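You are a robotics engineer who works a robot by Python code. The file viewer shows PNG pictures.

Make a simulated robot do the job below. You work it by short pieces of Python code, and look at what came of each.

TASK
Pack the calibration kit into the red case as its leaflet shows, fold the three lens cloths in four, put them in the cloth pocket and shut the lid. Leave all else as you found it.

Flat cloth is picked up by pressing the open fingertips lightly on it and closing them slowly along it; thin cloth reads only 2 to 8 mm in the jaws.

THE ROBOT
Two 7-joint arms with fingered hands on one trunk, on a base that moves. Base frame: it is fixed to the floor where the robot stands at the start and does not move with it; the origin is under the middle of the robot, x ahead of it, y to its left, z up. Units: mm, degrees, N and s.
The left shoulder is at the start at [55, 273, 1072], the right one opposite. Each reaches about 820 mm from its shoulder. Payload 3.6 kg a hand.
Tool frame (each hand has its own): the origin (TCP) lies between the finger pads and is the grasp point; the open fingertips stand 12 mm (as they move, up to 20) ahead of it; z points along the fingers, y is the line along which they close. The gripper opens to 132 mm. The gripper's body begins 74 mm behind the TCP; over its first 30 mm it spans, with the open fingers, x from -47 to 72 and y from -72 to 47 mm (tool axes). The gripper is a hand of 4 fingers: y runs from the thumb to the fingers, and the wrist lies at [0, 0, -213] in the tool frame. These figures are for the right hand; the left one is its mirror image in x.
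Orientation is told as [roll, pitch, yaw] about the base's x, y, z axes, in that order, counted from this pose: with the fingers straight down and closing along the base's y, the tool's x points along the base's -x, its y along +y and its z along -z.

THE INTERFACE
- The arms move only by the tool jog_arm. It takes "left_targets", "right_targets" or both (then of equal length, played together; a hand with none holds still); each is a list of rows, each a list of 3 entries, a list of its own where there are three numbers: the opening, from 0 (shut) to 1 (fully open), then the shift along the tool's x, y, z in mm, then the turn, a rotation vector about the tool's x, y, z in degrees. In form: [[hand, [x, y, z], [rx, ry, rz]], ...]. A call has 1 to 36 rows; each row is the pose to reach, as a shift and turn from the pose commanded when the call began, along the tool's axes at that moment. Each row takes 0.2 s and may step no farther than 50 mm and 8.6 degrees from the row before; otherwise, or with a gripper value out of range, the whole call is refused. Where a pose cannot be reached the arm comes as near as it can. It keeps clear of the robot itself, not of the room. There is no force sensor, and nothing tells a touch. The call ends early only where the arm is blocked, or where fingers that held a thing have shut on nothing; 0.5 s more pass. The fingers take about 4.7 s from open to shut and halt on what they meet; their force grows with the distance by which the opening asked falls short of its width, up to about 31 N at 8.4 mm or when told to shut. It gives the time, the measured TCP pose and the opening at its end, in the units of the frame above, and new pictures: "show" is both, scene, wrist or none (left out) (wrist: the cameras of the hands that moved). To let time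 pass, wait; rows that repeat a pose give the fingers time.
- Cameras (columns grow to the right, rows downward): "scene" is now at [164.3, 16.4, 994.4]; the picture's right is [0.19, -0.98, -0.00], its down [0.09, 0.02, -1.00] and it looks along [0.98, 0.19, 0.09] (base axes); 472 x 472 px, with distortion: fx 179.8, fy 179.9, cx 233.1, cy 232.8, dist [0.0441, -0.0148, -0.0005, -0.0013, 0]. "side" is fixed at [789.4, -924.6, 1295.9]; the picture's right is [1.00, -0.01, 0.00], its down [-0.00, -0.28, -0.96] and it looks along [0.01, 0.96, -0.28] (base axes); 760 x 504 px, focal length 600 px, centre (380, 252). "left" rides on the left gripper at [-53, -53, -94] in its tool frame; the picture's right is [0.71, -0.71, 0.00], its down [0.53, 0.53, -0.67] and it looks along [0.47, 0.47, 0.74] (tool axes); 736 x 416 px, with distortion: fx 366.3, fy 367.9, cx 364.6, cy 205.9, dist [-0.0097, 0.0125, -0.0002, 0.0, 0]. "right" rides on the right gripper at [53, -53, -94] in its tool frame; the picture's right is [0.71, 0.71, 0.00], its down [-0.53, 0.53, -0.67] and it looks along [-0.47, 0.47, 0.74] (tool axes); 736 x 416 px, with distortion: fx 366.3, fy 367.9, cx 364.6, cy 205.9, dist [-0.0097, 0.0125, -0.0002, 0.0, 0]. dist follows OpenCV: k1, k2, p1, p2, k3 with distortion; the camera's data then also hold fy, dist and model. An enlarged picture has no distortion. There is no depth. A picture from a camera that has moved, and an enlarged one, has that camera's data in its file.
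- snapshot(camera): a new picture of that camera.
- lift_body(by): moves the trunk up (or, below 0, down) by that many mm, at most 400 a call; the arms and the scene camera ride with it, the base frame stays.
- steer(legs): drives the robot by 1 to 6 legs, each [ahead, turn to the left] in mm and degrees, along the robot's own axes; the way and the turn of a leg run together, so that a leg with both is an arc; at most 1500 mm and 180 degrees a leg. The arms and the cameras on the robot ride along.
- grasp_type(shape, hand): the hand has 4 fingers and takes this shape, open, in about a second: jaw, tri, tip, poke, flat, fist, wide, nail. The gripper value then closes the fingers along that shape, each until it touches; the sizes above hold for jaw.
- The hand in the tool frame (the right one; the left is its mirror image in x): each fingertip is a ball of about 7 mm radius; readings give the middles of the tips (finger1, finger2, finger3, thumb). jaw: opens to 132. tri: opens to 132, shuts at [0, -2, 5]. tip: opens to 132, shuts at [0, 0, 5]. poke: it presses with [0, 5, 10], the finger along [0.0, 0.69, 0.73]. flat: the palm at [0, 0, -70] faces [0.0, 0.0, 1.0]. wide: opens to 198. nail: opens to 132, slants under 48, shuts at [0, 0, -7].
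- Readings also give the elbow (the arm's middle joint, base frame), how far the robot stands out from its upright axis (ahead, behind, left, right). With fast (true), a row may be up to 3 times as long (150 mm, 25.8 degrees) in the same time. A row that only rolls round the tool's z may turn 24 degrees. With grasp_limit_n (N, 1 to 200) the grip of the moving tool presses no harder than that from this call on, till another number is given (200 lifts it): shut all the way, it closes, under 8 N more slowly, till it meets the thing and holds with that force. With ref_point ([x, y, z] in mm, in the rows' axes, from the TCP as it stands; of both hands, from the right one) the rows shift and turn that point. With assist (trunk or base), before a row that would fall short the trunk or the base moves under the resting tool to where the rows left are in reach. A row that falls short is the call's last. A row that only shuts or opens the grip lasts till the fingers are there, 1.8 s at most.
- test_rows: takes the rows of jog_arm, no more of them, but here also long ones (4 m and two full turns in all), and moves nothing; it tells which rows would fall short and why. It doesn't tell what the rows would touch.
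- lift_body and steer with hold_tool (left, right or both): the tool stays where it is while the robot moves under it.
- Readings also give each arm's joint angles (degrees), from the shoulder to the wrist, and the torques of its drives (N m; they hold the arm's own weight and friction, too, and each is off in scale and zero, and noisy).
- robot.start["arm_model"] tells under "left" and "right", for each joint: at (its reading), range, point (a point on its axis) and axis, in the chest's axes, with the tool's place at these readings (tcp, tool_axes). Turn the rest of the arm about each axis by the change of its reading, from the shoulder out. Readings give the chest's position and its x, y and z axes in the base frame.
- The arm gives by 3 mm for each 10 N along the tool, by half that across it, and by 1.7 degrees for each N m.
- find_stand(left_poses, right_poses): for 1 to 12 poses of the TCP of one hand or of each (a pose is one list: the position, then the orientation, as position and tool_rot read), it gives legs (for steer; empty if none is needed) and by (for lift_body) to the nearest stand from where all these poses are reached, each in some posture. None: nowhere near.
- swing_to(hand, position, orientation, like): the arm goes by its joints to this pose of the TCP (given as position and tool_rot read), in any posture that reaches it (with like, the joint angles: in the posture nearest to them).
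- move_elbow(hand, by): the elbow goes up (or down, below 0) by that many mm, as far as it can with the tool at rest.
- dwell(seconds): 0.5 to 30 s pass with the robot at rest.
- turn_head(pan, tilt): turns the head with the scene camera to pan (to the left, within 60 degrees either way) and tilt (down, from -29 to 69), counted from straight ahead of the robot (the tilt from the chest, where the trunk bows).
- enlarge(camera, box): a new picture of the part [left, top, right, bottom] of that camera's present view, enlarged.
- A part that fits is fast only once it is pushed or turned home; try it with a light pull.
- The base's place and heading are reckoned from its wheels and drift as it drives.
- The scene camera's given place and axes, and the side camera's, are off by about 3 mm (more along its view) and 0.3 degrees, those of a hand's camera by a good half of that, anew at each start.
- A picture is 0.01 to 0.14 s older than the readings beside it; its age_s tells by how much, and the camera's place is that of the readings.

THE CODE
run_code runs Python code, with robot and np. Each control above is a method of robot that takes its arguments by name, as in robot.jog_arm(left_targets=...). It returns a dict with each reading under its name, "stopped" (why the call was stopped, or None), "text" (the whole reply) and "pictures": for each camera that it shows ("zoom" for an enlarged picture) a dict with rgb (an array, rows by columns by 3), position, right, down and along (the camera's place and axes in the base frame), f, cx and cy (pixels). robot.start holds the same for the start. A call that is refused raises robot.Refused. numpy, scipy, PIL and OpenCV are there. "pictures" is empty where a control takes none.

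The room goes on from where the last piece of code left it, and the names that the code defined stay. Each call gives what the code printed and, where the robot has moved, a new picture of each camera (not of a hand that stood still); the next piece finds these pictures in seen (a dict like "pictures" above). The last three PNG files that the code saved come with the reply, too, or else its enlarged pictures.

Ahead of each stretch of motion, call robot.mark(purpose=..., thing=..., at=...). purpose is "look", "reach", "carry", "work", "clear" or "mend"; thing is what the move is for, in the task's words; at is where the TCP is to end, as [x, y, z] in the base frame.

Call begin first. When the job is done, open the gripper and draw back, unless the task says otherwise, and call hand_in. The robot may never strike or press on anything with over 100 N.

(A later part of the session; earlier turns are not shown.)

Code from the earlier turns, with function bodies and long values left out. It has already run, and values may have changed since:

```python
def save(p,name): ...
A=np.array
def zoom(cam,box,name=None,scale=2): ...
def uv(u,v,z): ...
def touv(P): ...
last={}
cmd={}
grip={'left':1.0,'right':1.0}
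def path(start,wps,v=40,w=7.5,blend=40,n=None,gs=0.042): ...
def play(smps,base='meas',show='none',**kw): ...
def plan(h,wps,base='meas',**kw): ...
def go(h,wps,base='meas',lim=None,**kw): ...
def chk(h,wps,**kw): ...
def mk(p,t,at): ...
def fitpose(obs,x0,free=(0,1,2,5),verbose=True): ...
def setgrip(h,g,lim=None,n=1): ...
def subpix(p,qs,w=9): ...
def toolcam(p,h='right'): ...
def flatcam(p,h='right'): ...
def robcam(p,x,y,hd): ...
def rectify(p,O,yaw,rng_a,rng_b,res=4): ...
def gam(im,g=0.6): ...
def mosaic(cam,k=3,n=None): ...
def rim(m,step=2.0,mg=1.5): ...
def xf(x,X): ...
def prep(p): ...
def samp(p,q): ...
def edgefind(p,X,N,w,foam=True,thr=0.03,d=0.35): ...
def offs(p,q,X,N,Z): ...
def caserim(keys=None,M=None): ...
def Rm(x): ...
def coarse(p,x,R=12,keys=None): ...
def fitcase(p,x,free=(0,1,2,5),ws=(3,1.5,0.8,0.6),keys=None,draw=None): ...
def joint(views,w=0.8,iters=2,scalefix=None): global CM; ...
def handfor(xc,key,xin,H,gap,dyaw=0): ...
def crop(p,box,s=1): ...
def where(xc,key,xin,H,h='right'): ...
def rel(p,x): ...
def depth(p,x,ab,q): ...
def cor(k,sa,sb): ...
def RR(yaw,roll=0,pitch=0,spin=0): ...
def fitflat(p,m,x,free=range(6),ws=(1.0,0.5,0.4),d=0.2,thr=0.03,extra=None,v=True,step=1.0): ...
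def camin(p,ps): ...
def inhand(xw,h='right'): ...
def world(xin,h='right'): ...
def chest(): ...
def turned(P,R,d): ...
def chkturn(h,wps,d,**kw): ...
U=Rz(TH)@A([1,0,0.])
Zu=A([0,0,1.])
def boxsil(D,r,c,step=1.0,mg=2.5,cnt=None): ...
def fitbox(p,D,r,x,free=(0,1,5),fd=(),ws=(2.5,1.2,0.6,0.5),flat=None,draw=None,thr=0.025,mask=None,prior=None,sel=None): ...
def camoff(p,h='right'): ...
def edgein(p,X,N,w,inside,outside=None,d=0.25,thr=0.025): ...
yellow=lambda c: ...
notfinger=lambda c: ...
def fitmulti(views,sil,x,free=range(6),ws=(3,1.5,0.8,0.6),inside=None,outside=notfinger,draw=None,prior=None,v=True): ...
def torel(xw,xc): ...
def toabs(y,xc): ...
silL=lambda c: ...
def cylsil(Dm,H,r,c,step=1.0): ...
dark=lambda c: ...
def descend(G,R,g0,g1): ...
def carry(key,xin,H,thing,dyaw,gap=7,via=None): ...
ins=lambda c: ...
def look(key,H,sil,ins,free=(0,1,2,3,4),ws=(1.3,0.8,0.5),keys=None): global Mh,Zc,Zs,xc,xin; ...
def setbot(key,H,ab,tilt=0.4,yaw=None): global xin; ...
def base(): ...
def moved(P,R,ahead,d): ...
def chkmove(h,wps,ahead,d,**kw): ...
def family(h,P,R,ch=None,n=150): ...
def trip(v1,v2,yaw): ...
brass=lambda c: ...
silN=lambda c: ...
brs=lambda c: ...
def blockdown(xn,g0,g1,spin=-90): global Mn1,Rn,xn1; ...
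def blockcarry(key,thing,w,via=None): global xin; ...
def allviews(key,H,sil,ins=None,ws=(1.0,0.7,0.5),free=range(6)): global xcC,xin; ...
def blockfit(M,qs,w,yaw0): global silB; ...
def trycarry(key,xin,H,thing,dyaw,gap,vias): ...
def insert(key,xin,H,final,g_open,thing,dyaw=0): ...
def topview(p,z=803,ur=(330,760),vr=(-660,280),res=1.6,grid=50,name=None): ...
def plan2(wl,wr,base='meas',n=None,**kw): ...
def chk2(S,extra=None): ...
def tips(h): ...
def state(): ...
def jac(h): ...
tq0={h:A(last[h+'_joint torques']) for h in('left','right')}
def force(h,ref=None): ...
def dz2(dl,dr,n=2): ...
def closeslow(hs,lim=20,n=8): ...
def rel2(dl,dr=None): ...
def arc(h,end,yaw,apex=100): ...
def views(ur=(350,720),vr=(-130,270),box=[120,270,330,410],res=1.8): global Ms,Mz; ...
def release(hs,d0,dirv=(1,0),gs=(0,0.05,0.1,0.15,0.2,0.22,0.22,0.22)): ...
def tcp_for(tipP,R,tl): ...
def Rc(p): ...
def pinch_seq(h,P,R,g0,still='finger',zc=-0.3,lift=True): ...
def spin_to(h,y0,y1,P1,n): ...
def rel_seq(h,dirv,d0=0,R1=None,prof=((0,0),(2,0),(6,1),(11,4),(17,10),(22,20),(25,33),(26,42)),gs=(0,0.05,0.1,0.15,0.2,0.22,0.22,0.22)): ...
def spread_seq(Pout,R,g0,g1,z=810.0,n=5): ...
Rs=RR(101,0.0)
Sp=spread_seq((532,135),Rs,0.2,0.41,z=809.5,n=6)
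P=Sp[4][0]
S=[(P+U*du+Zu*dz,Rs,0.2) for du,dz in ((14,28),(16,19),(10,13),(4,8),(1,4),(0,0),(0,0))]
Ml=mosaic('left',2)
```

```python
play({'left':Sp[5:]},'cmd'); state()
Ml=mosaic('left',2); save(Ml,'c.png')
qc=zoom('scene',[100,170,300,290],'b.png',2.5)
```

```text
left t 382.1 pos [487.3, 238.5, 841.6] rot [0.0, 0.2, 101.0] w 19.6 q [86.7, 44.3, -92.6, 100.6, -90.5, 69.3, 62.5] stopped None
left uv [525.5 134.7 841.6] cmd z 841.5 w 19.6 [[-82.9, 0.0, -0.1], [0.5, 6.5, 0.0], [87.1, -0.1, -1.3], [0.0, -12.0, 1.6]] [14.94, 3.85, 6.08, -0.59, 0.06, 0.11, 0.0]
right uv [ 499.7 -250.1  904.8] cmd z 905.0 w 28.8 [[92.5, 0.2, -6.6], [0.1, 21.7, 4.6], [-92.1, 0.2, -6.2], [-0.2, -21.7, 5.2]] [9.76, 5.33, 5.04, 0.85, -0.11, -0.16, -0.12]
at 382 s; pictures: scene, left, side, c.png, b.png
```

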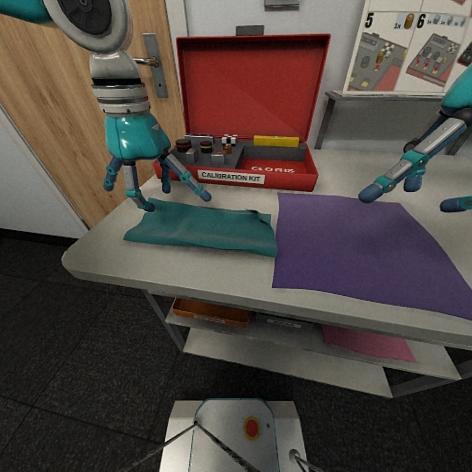

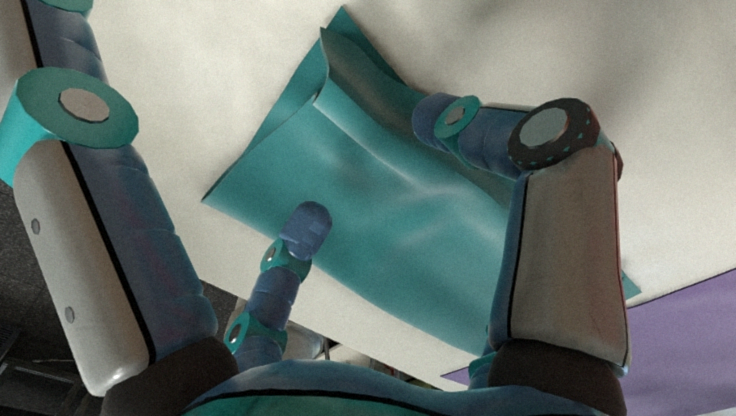

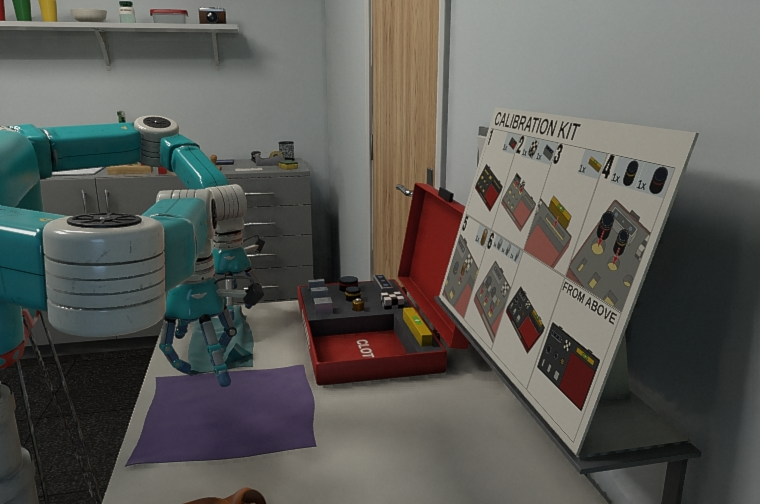

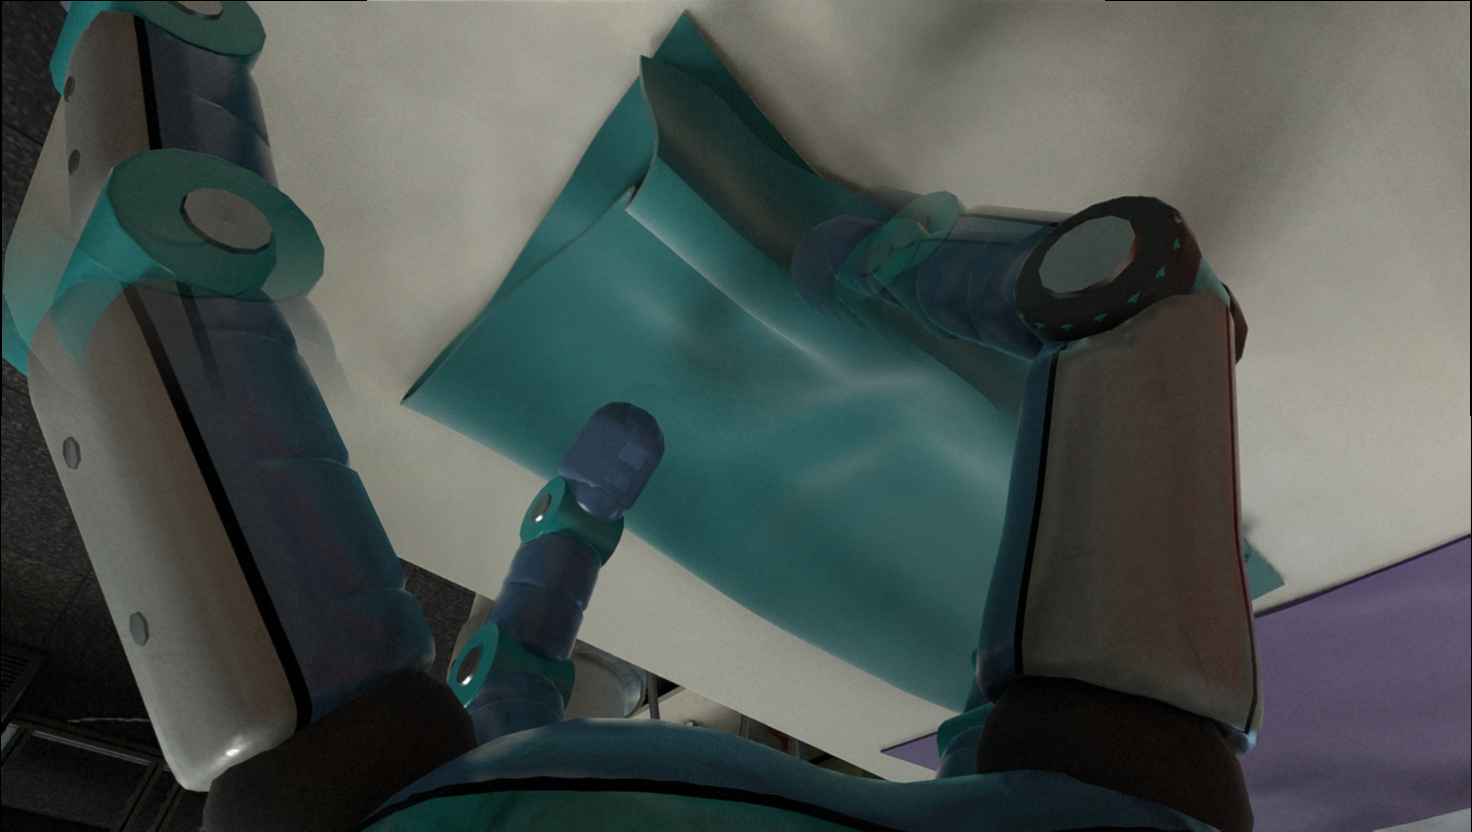

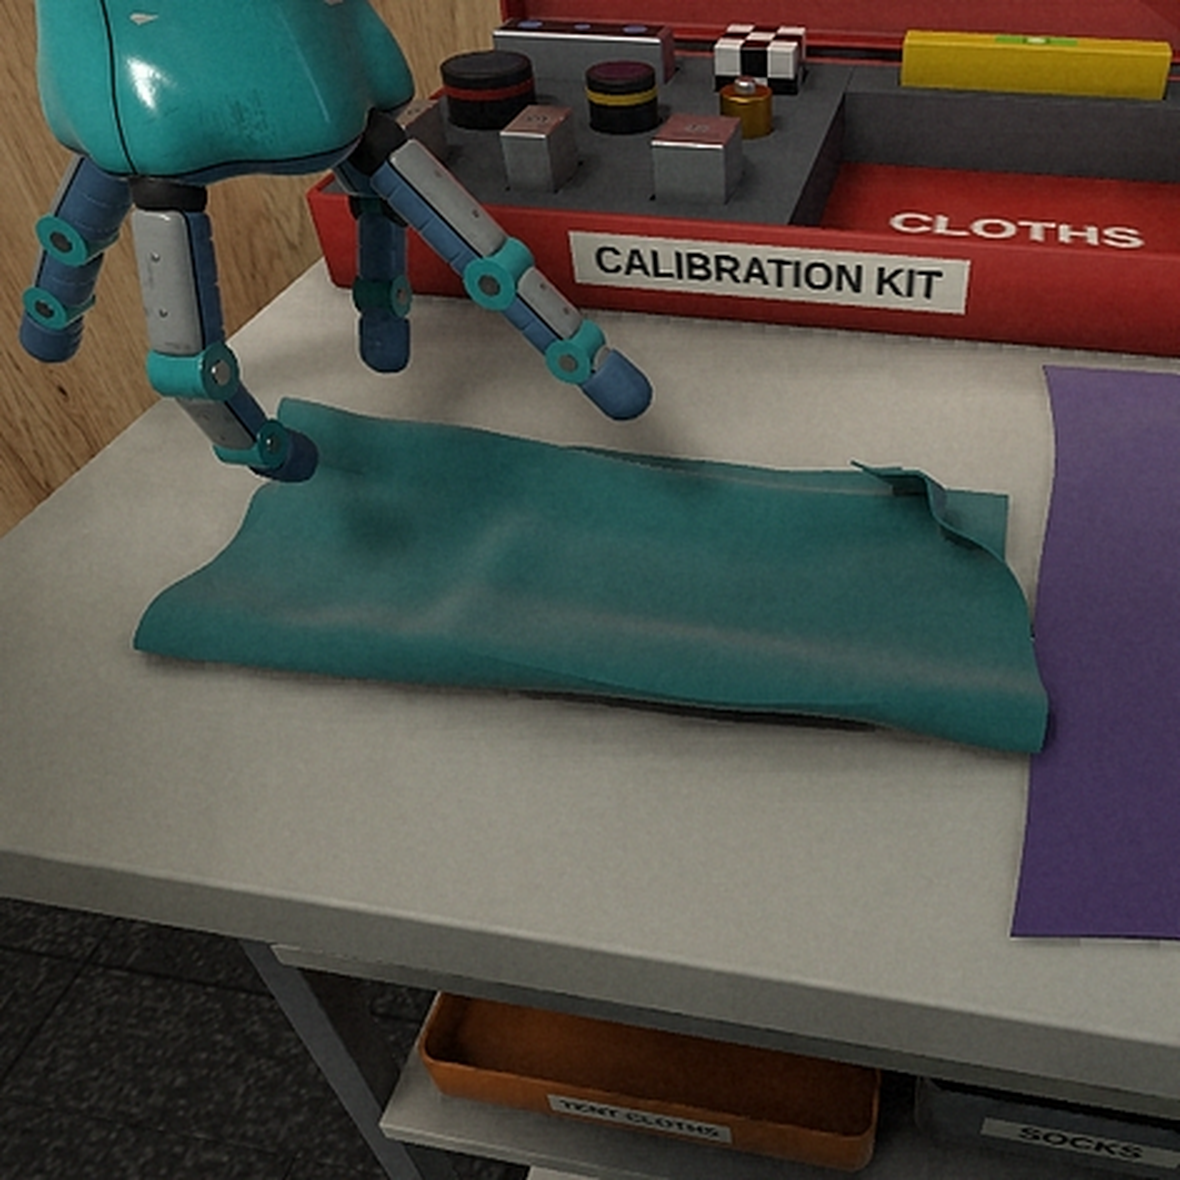

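```python
Rl=RR(25,0.3)
mk('work','teal lens cloth',uv(530,-10,850))
go('left',[(uv(528,70,865),None,None),(uv(528,-8,850),Rl,0.2)],base='cmd',v=35,blend=40)
Ml=mosaic('left',2); save(Ml,'c.png')
topview(Ml,z=804,ur=(440,600),vr=(-120,40),res=4,grid=20,name='a.png'); print([touv(t).round(1) for t in tips('left')])
qc=zoom('scene',[215,180,295,260],'b.png',2)
```

```text
left t 385.9 pos [519.8, 99.9, 850.3] rot [0.2, 0.1, 24.8] w 25.2 q [90.7, 22.1, -88.9, 87.8, -89.2, 74.0, -3.8] stopped None
[array([622.3,  13.8, 858.9]), array([524.9,  11.2, 845.3]), array([435.9, -29.8, 860.6]), array([533.7, -26.9, 845.5])]
at 386 s; pictures: scene, left, side, c.png, a.png, b.png
```

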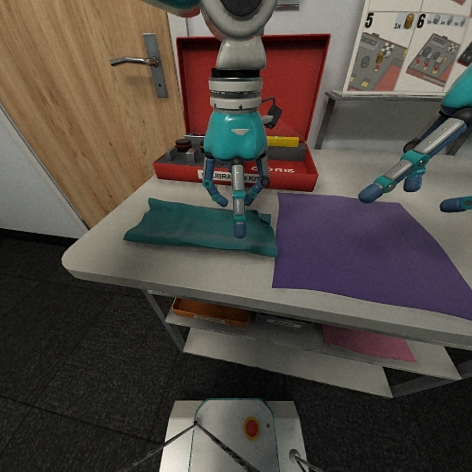

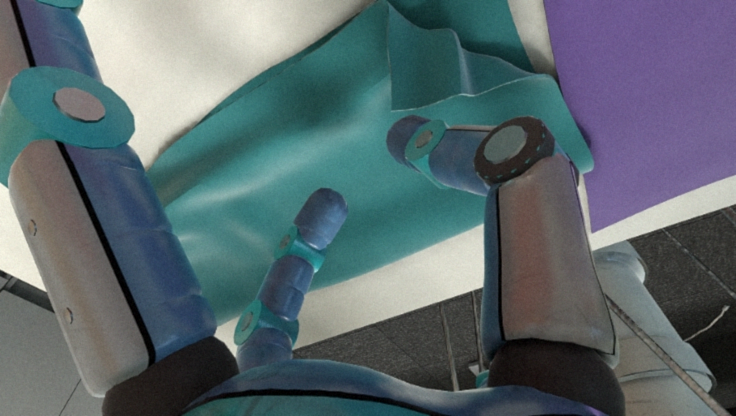

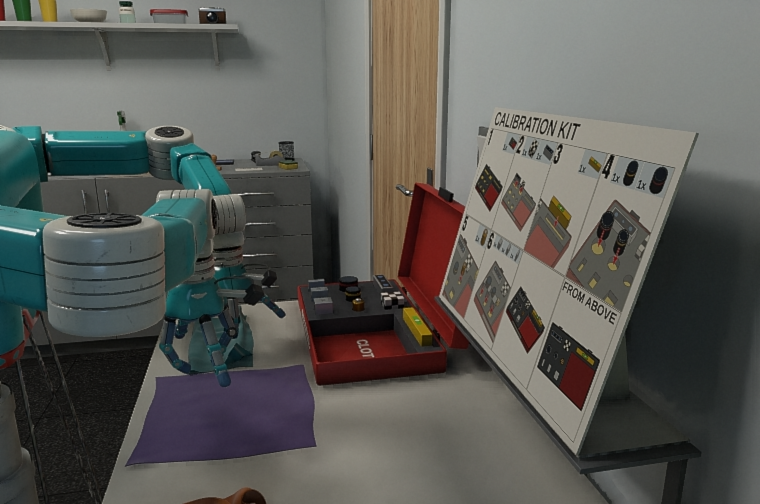

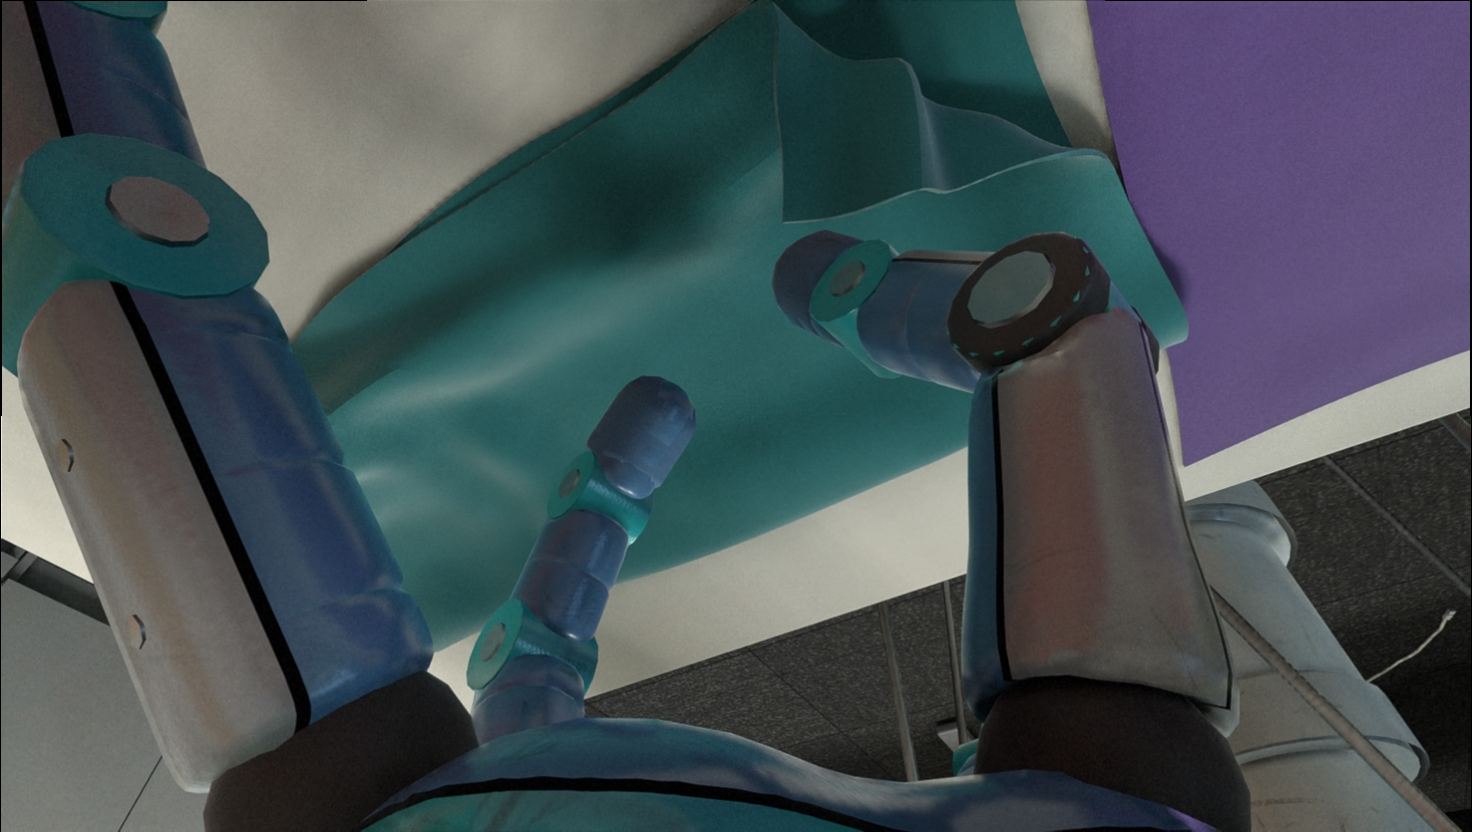

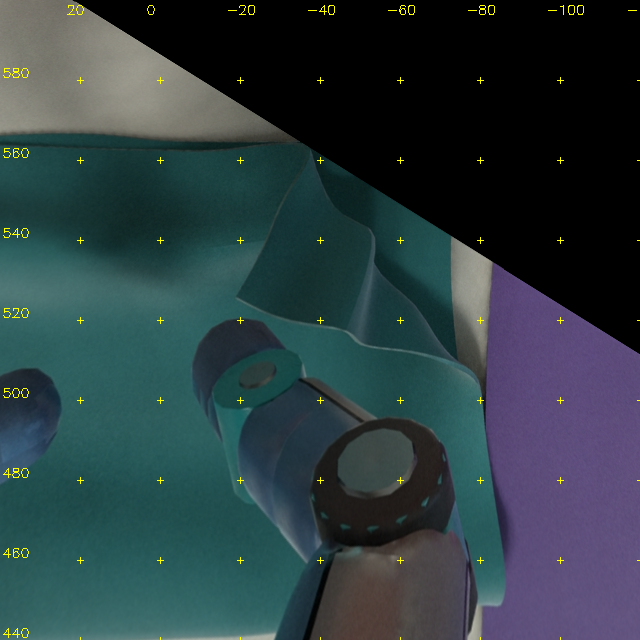

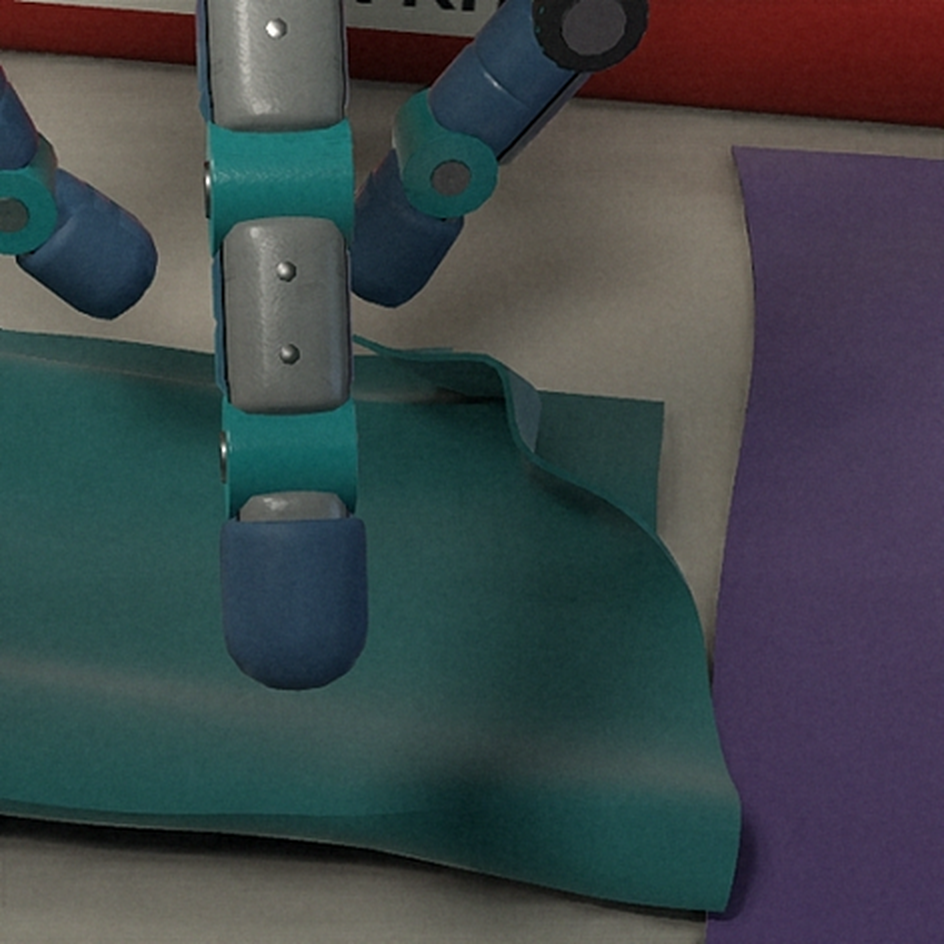

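```python
yaw=45.7; dth=A([0.56,-0.83]); g0,g1=0.18,0.77
Fp=A([513,-4])-dth*(14+132*g0)
def two_tip(Fuv,g,zf,dz_thumb,yaw):
    sp=14+132*g; R=RR(yaw,-np.degrees(np.arcsin(dz_thumb/sp)))
    return (uv(Fuv[0],Fuv[1],zf)-R@A([0,sp/2,5]),R,float(g))
zf=806.0
S=[two_tip(Fp,g0,zf+dz,2.0,yaw) for dz in (22,12,5,0)]
S=path((cmd['left'][0],cmd['left'][1],grip['left']),[(S[0][0],S[0][1],g0)],v=25)+S[1:]
n0=len(S)
S+=[two_tip(Fp,g,zf,d,yaw) for g,d in zip(np.linspace(g0,g1,15)[1:],np.r_[np.linspace(2.0,2.5,10),2,1.2,0.5,0])]
S+=[two_tip(Fp,g1,zf-0.5,-0.5,yaw)]*2
S+=[two_tip(Fp,g1,zf+dz,0,yaw) for dz in (6,20)]
S+=[two_tip(Fp,g1-0.05,zf+38,0,yaw)]
mk('work','teal lens cloth',S[-5][0])
if chk2({'left':S}):
    play({'left':S},'cmd'); state()
    Ml=mosaic('left',2); save(Ml,'c.png')
    topview(Ml,z=804,ur=(440,600),vr=(-120,40),res=4,grid=20,name='a.png')
    qc=zoom('scene',[200,170,300,270],'b.png',2)
```

```text
['every row is in reach']
left t 391.8 pos [515.8, 88.8, 849.2] rot [-0.1, -0.1, 45.9] w 89.9 q [91.0, 20.9, -89.2, 88.3, -89.6, 73.5, 19.1] stopped None
left uv [523.1 -17.6 849.2] cmd z 849.0 w 89.9 [[-93.1, -0.4, -7.2], [-0.2, 52.3, 6.2], [95.3, -0.2, -7.8], [-0.4, -53.0, 5.5]] [14.69, 3.69, 6.12, -0.8, 0.07, 0.04, -0.03]
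right uv [ 499.8 -250.1  904.7] cmd z 905.0 w 28.8 [[92.5, 0.2, -6.6], [0.1, 21.7, 4.6], [-92.1, 0.2, -6.2], [-0.2, -21.7, 5.2]] [10.03, 5.53, 5.19, 0.7, -0.13, -0.18, -0.07]
at 392 s; pictures: scene, left, side, c.png, a.png, b.png
```

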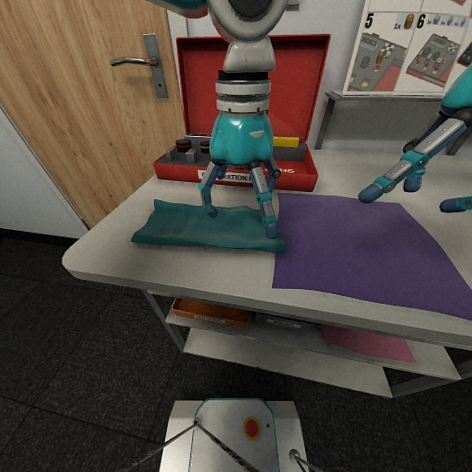

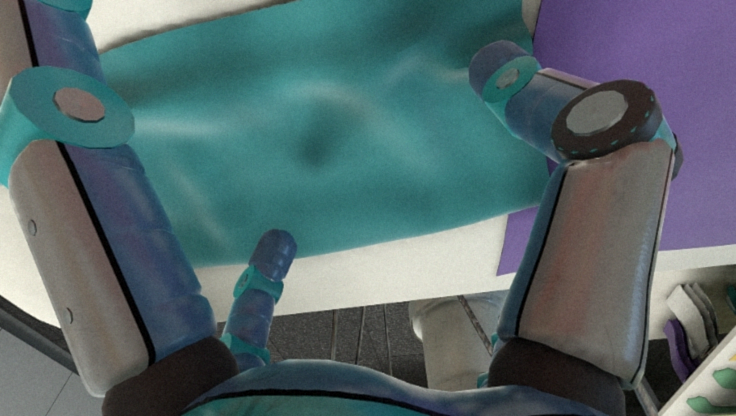

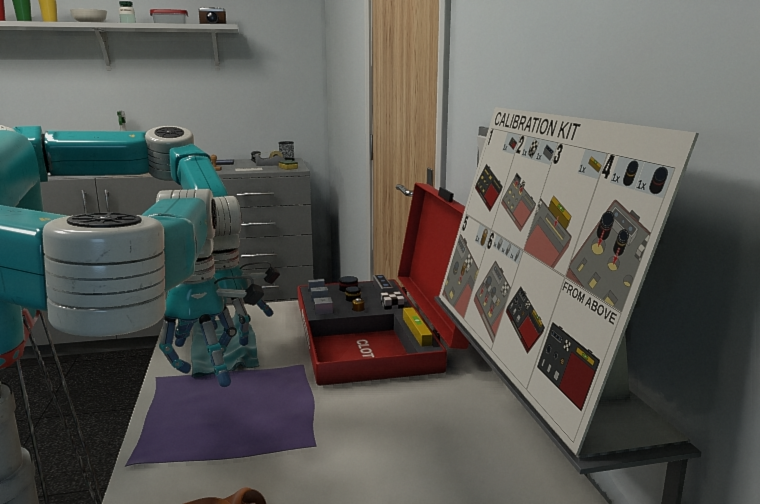

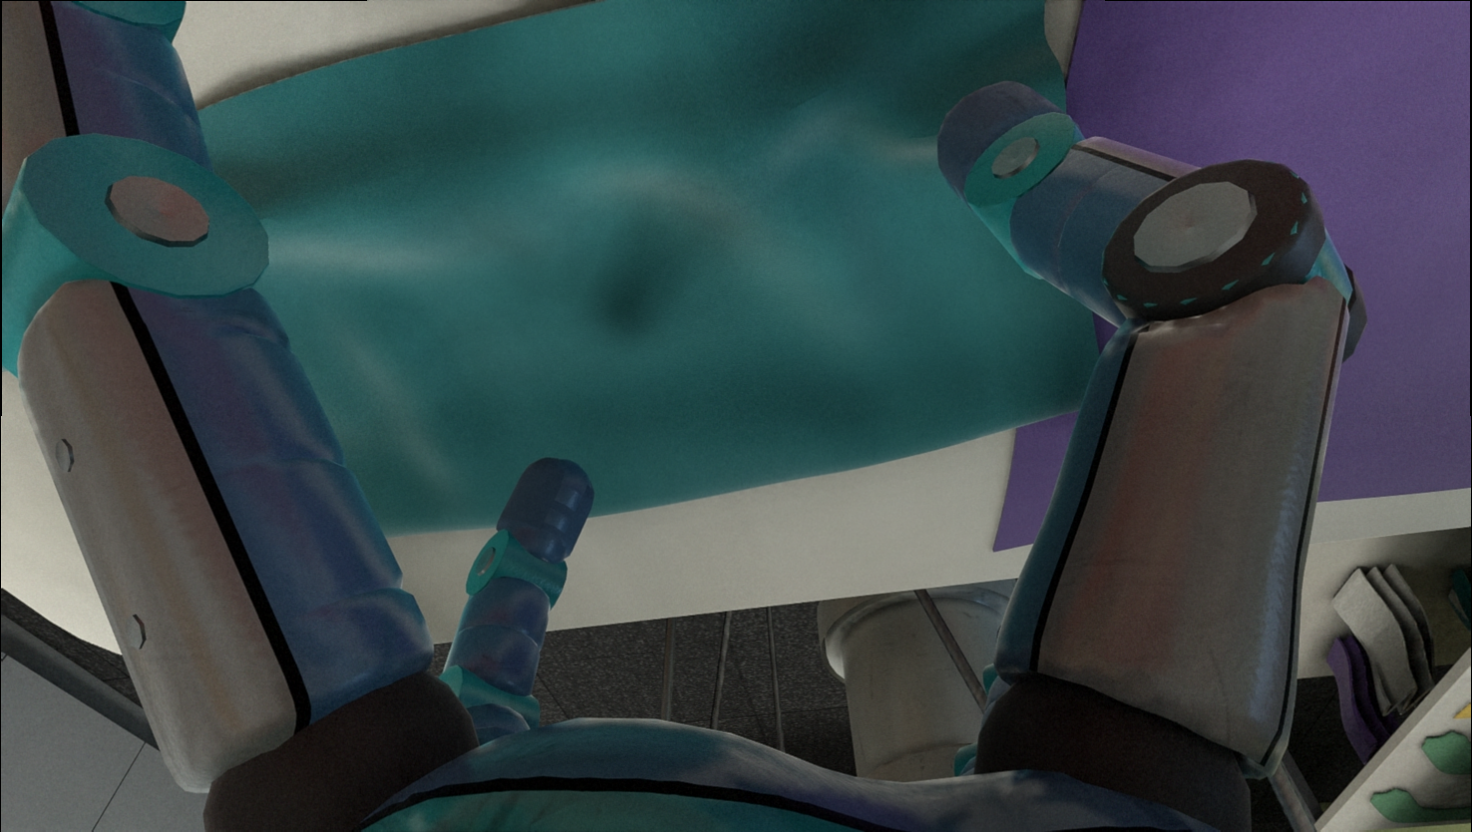

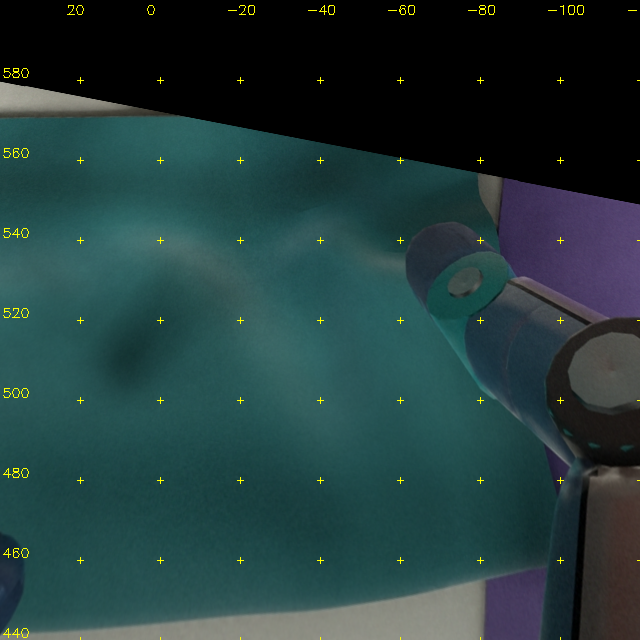

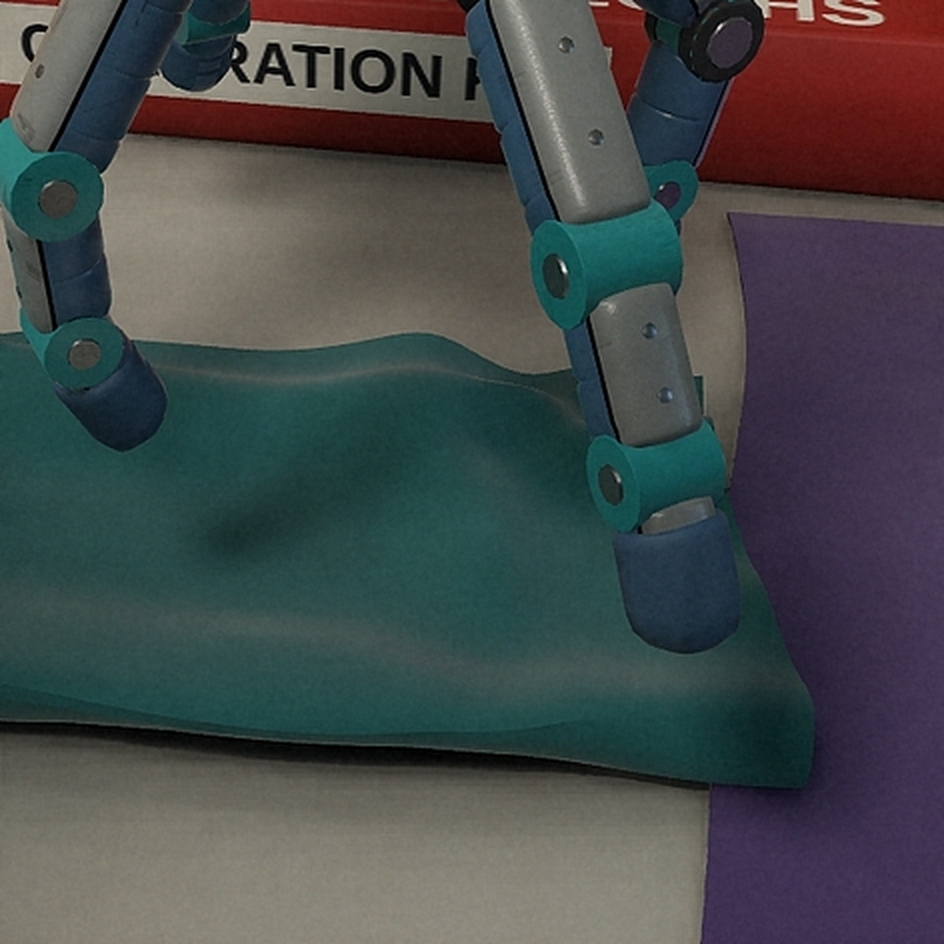

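```python
Rl=RR(15,0.4)
mk('reach','teal lens cloth',uv(516,-54,811))
S=plan2([(uv(516,-52,836),Rl,0.21)],[(uv(470,-330,895),RR(104),0.21)],base='cmd',n=11)
if chk2(S):
    play(S,'cmd')
    Ml=mosaic('left',2); save(Ml,'c.png')
    topview(Ml,z=803,ur=(440,600),vr=(-120,40),res=4,grid=20,name='a.png'); print([touv(t).round(1) for t in tips('left')])
    qs=zoom('side',[170,300,290,390],'b.png',1.4)
```

```text
['every row is in reach']
left t 394.5 pos [517.0, 53.3, 836.2] rot [0.5, 0.3, 15.3] w 29.1 q [90.9, 14.2, -89.4, 83.1, -89.8, 73.8, -10.1] stopped None
right t 394.5 pos [527.0, -228.3, 894.9] rot [-0.1, -0.2, 104.1] w 28.8 q [60.3, 83.7, -64.4, 139.0, 85.1, -80.2, -102.8] stopped None
[array([609.9, -47.1, 841.7]), array([515.2, -34.4, 833.1]), array([422. , -58.9, 844.5]), array([518. , -71.3, 832.3])]
at 394 s; pictures: scene, right, left, side, c.png, a.png, b.png
```

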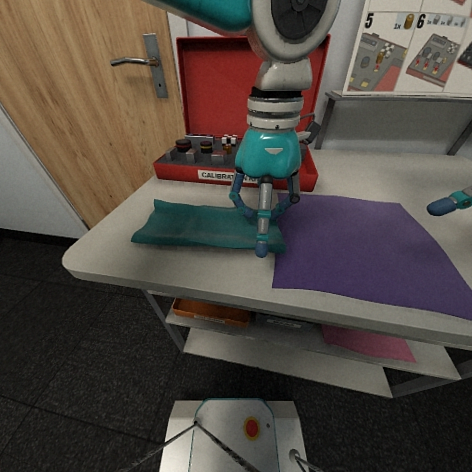

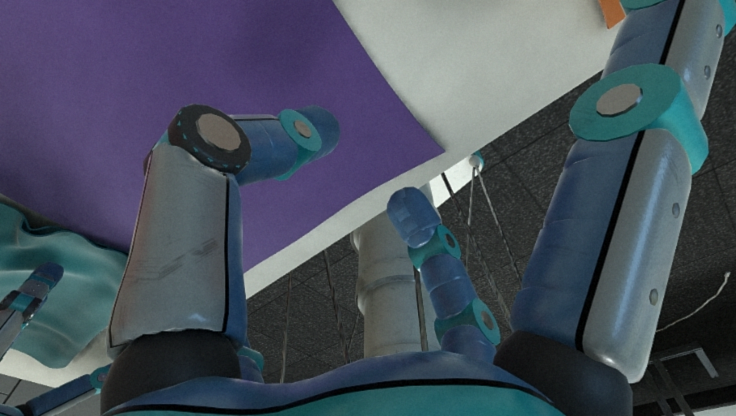

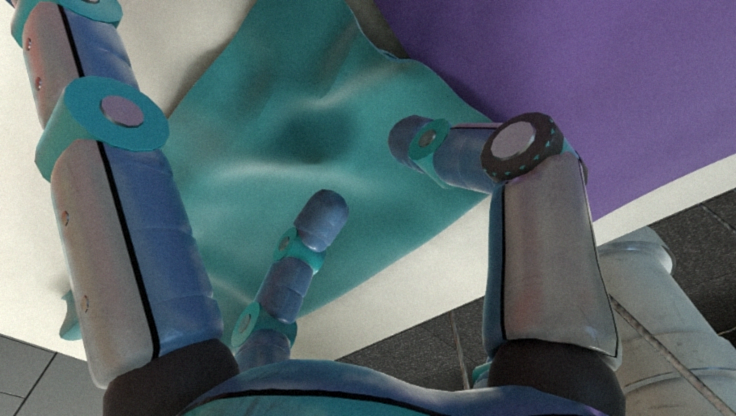

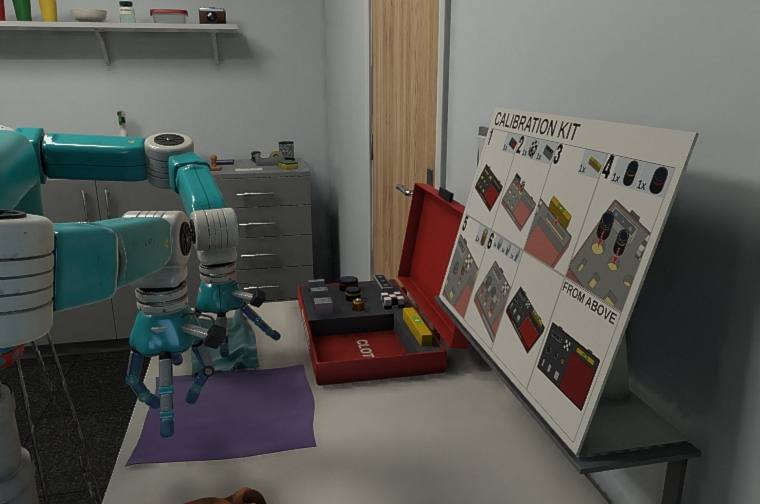

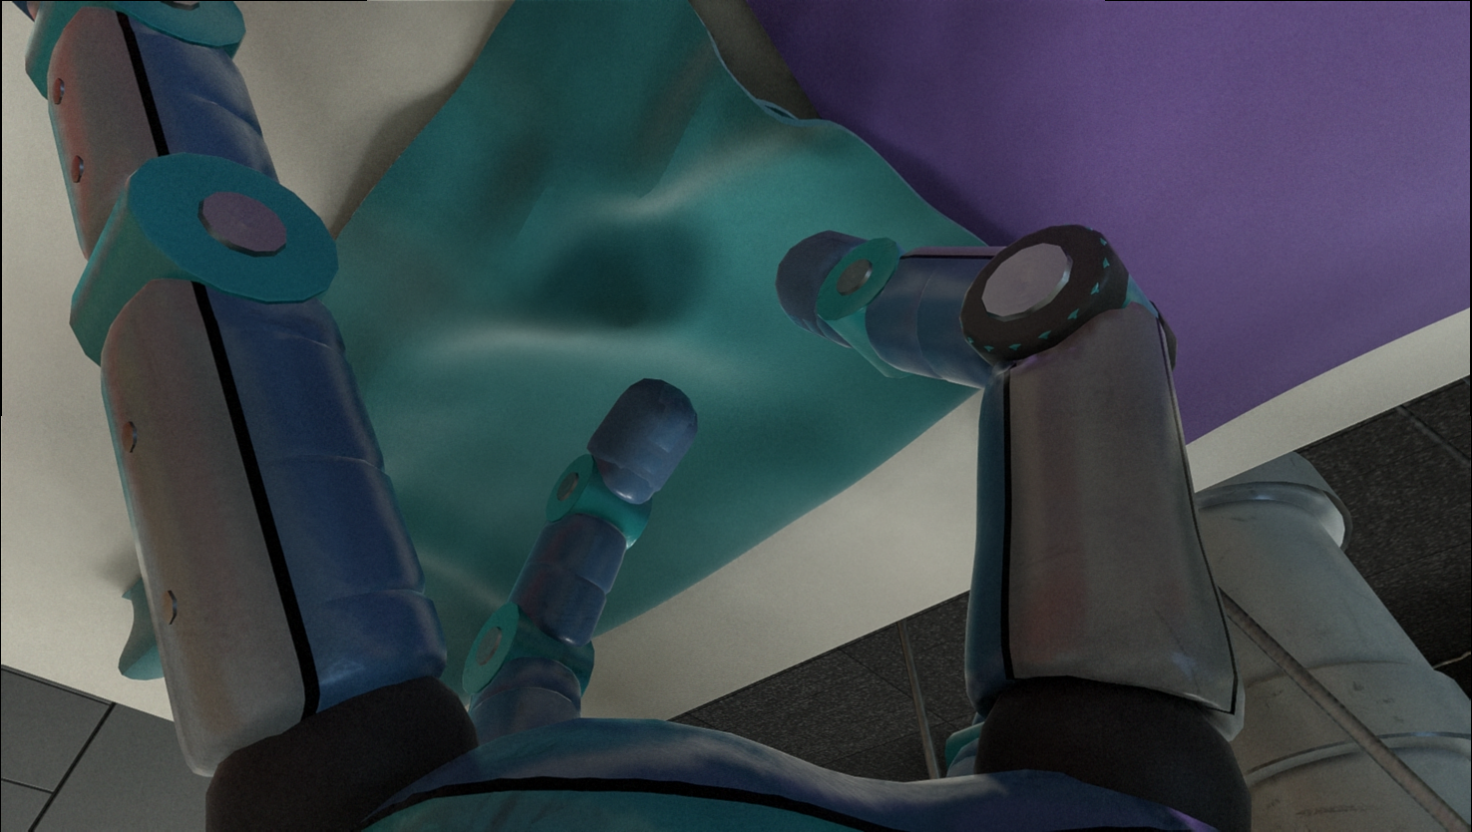

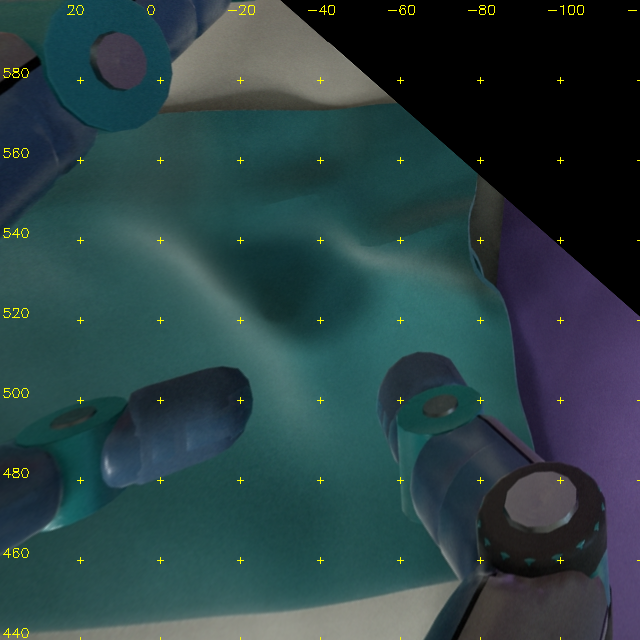

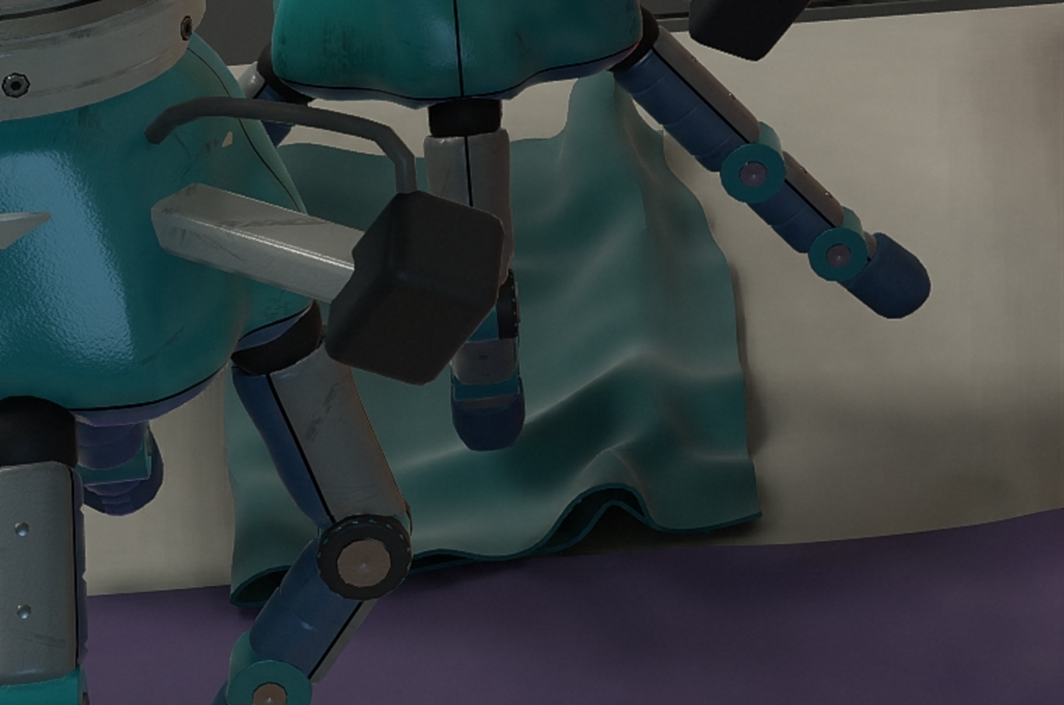

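```python
P=uv(513,-57,809.5)
tq0['left']=A(last['left_joint torques'])
go('left',[(uv(513,-57,820),Rl,0.2),(P,None,None)],base='cmd',v=12,blend=0); print(force('left'),last['left_joint torques'],tq0['left'],last['left_fingertips'])
S=pinch_seq('left',P,Rl,0.2,still=None,zc=0)
S+=path((S[-1][0],Rl,0),[(uv(513,-50,846),None,None)],v=14)
mk('work','teal lens cloth',uv(505,125,828))
play({'left':S},'cmd',grasp_limit_n=20); state()
Ml=mosaic('left',2); save(Ml,'c.png')
qs=zoom('side',[170,290,290,390],'b.png',1.4)
qc=zoom('scene',[110,160,310,290],'a.png',2)
```

```text
left t 396.0 pos [515.1, 46.9, 813.8] rot [0.3, 0.1, 15.4] w 27.4 q [89.1, 12.2, -90.9, 81.3, -91.7, 72.0, -9.7] stopped None
[ 1.27 -0.63  7.87] [11.23, 3.38, 3.19, 0.17, 0.02, -0.01, 0.01] [14.35  3.96  5.9  -0.39  0.    0.01  0.03] [[-91.8, 0.7, -5.6], [0.4, 19.1, 5.1], [92.6, -0.4, -6.8], [0.2, -18.7, 3.7]]
left t 399.9 pos [513.6, 54.7, 846.3] rot [0.5, 0.3, 15.4] w 11.5 q [91.7, 15.3, -88.8, 84.9, -89.3, 74.5, -9.3] stopped None
left uv [514.  -50.6 846.3] cmd z 846.0 w 11.5 [[-76.0, 0.1, 3.9], [0.2, 6.0, 0.7], [75.8, 0.0, 3.9], [-0.6, -6.8, 2.1]] [14.76, 4.26, 6.06, -0.44, 0.07, 0.06, -0.05]
right uv [ 469.7 -330.3  894.8] cmd z 895.0 w 28.8 [[92.5, 0.2, -6.6], [0.1, 21.7, 4.6], [-92.1, 0.2, -6.2], [-0.2, -21.7, 5.2]] [7.27, 6.29, 4.83, 0.87, -0.09, -0.21, -0.11]
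at 400 s; pictures: scene, left, side, c.png, b.png, a.png
```

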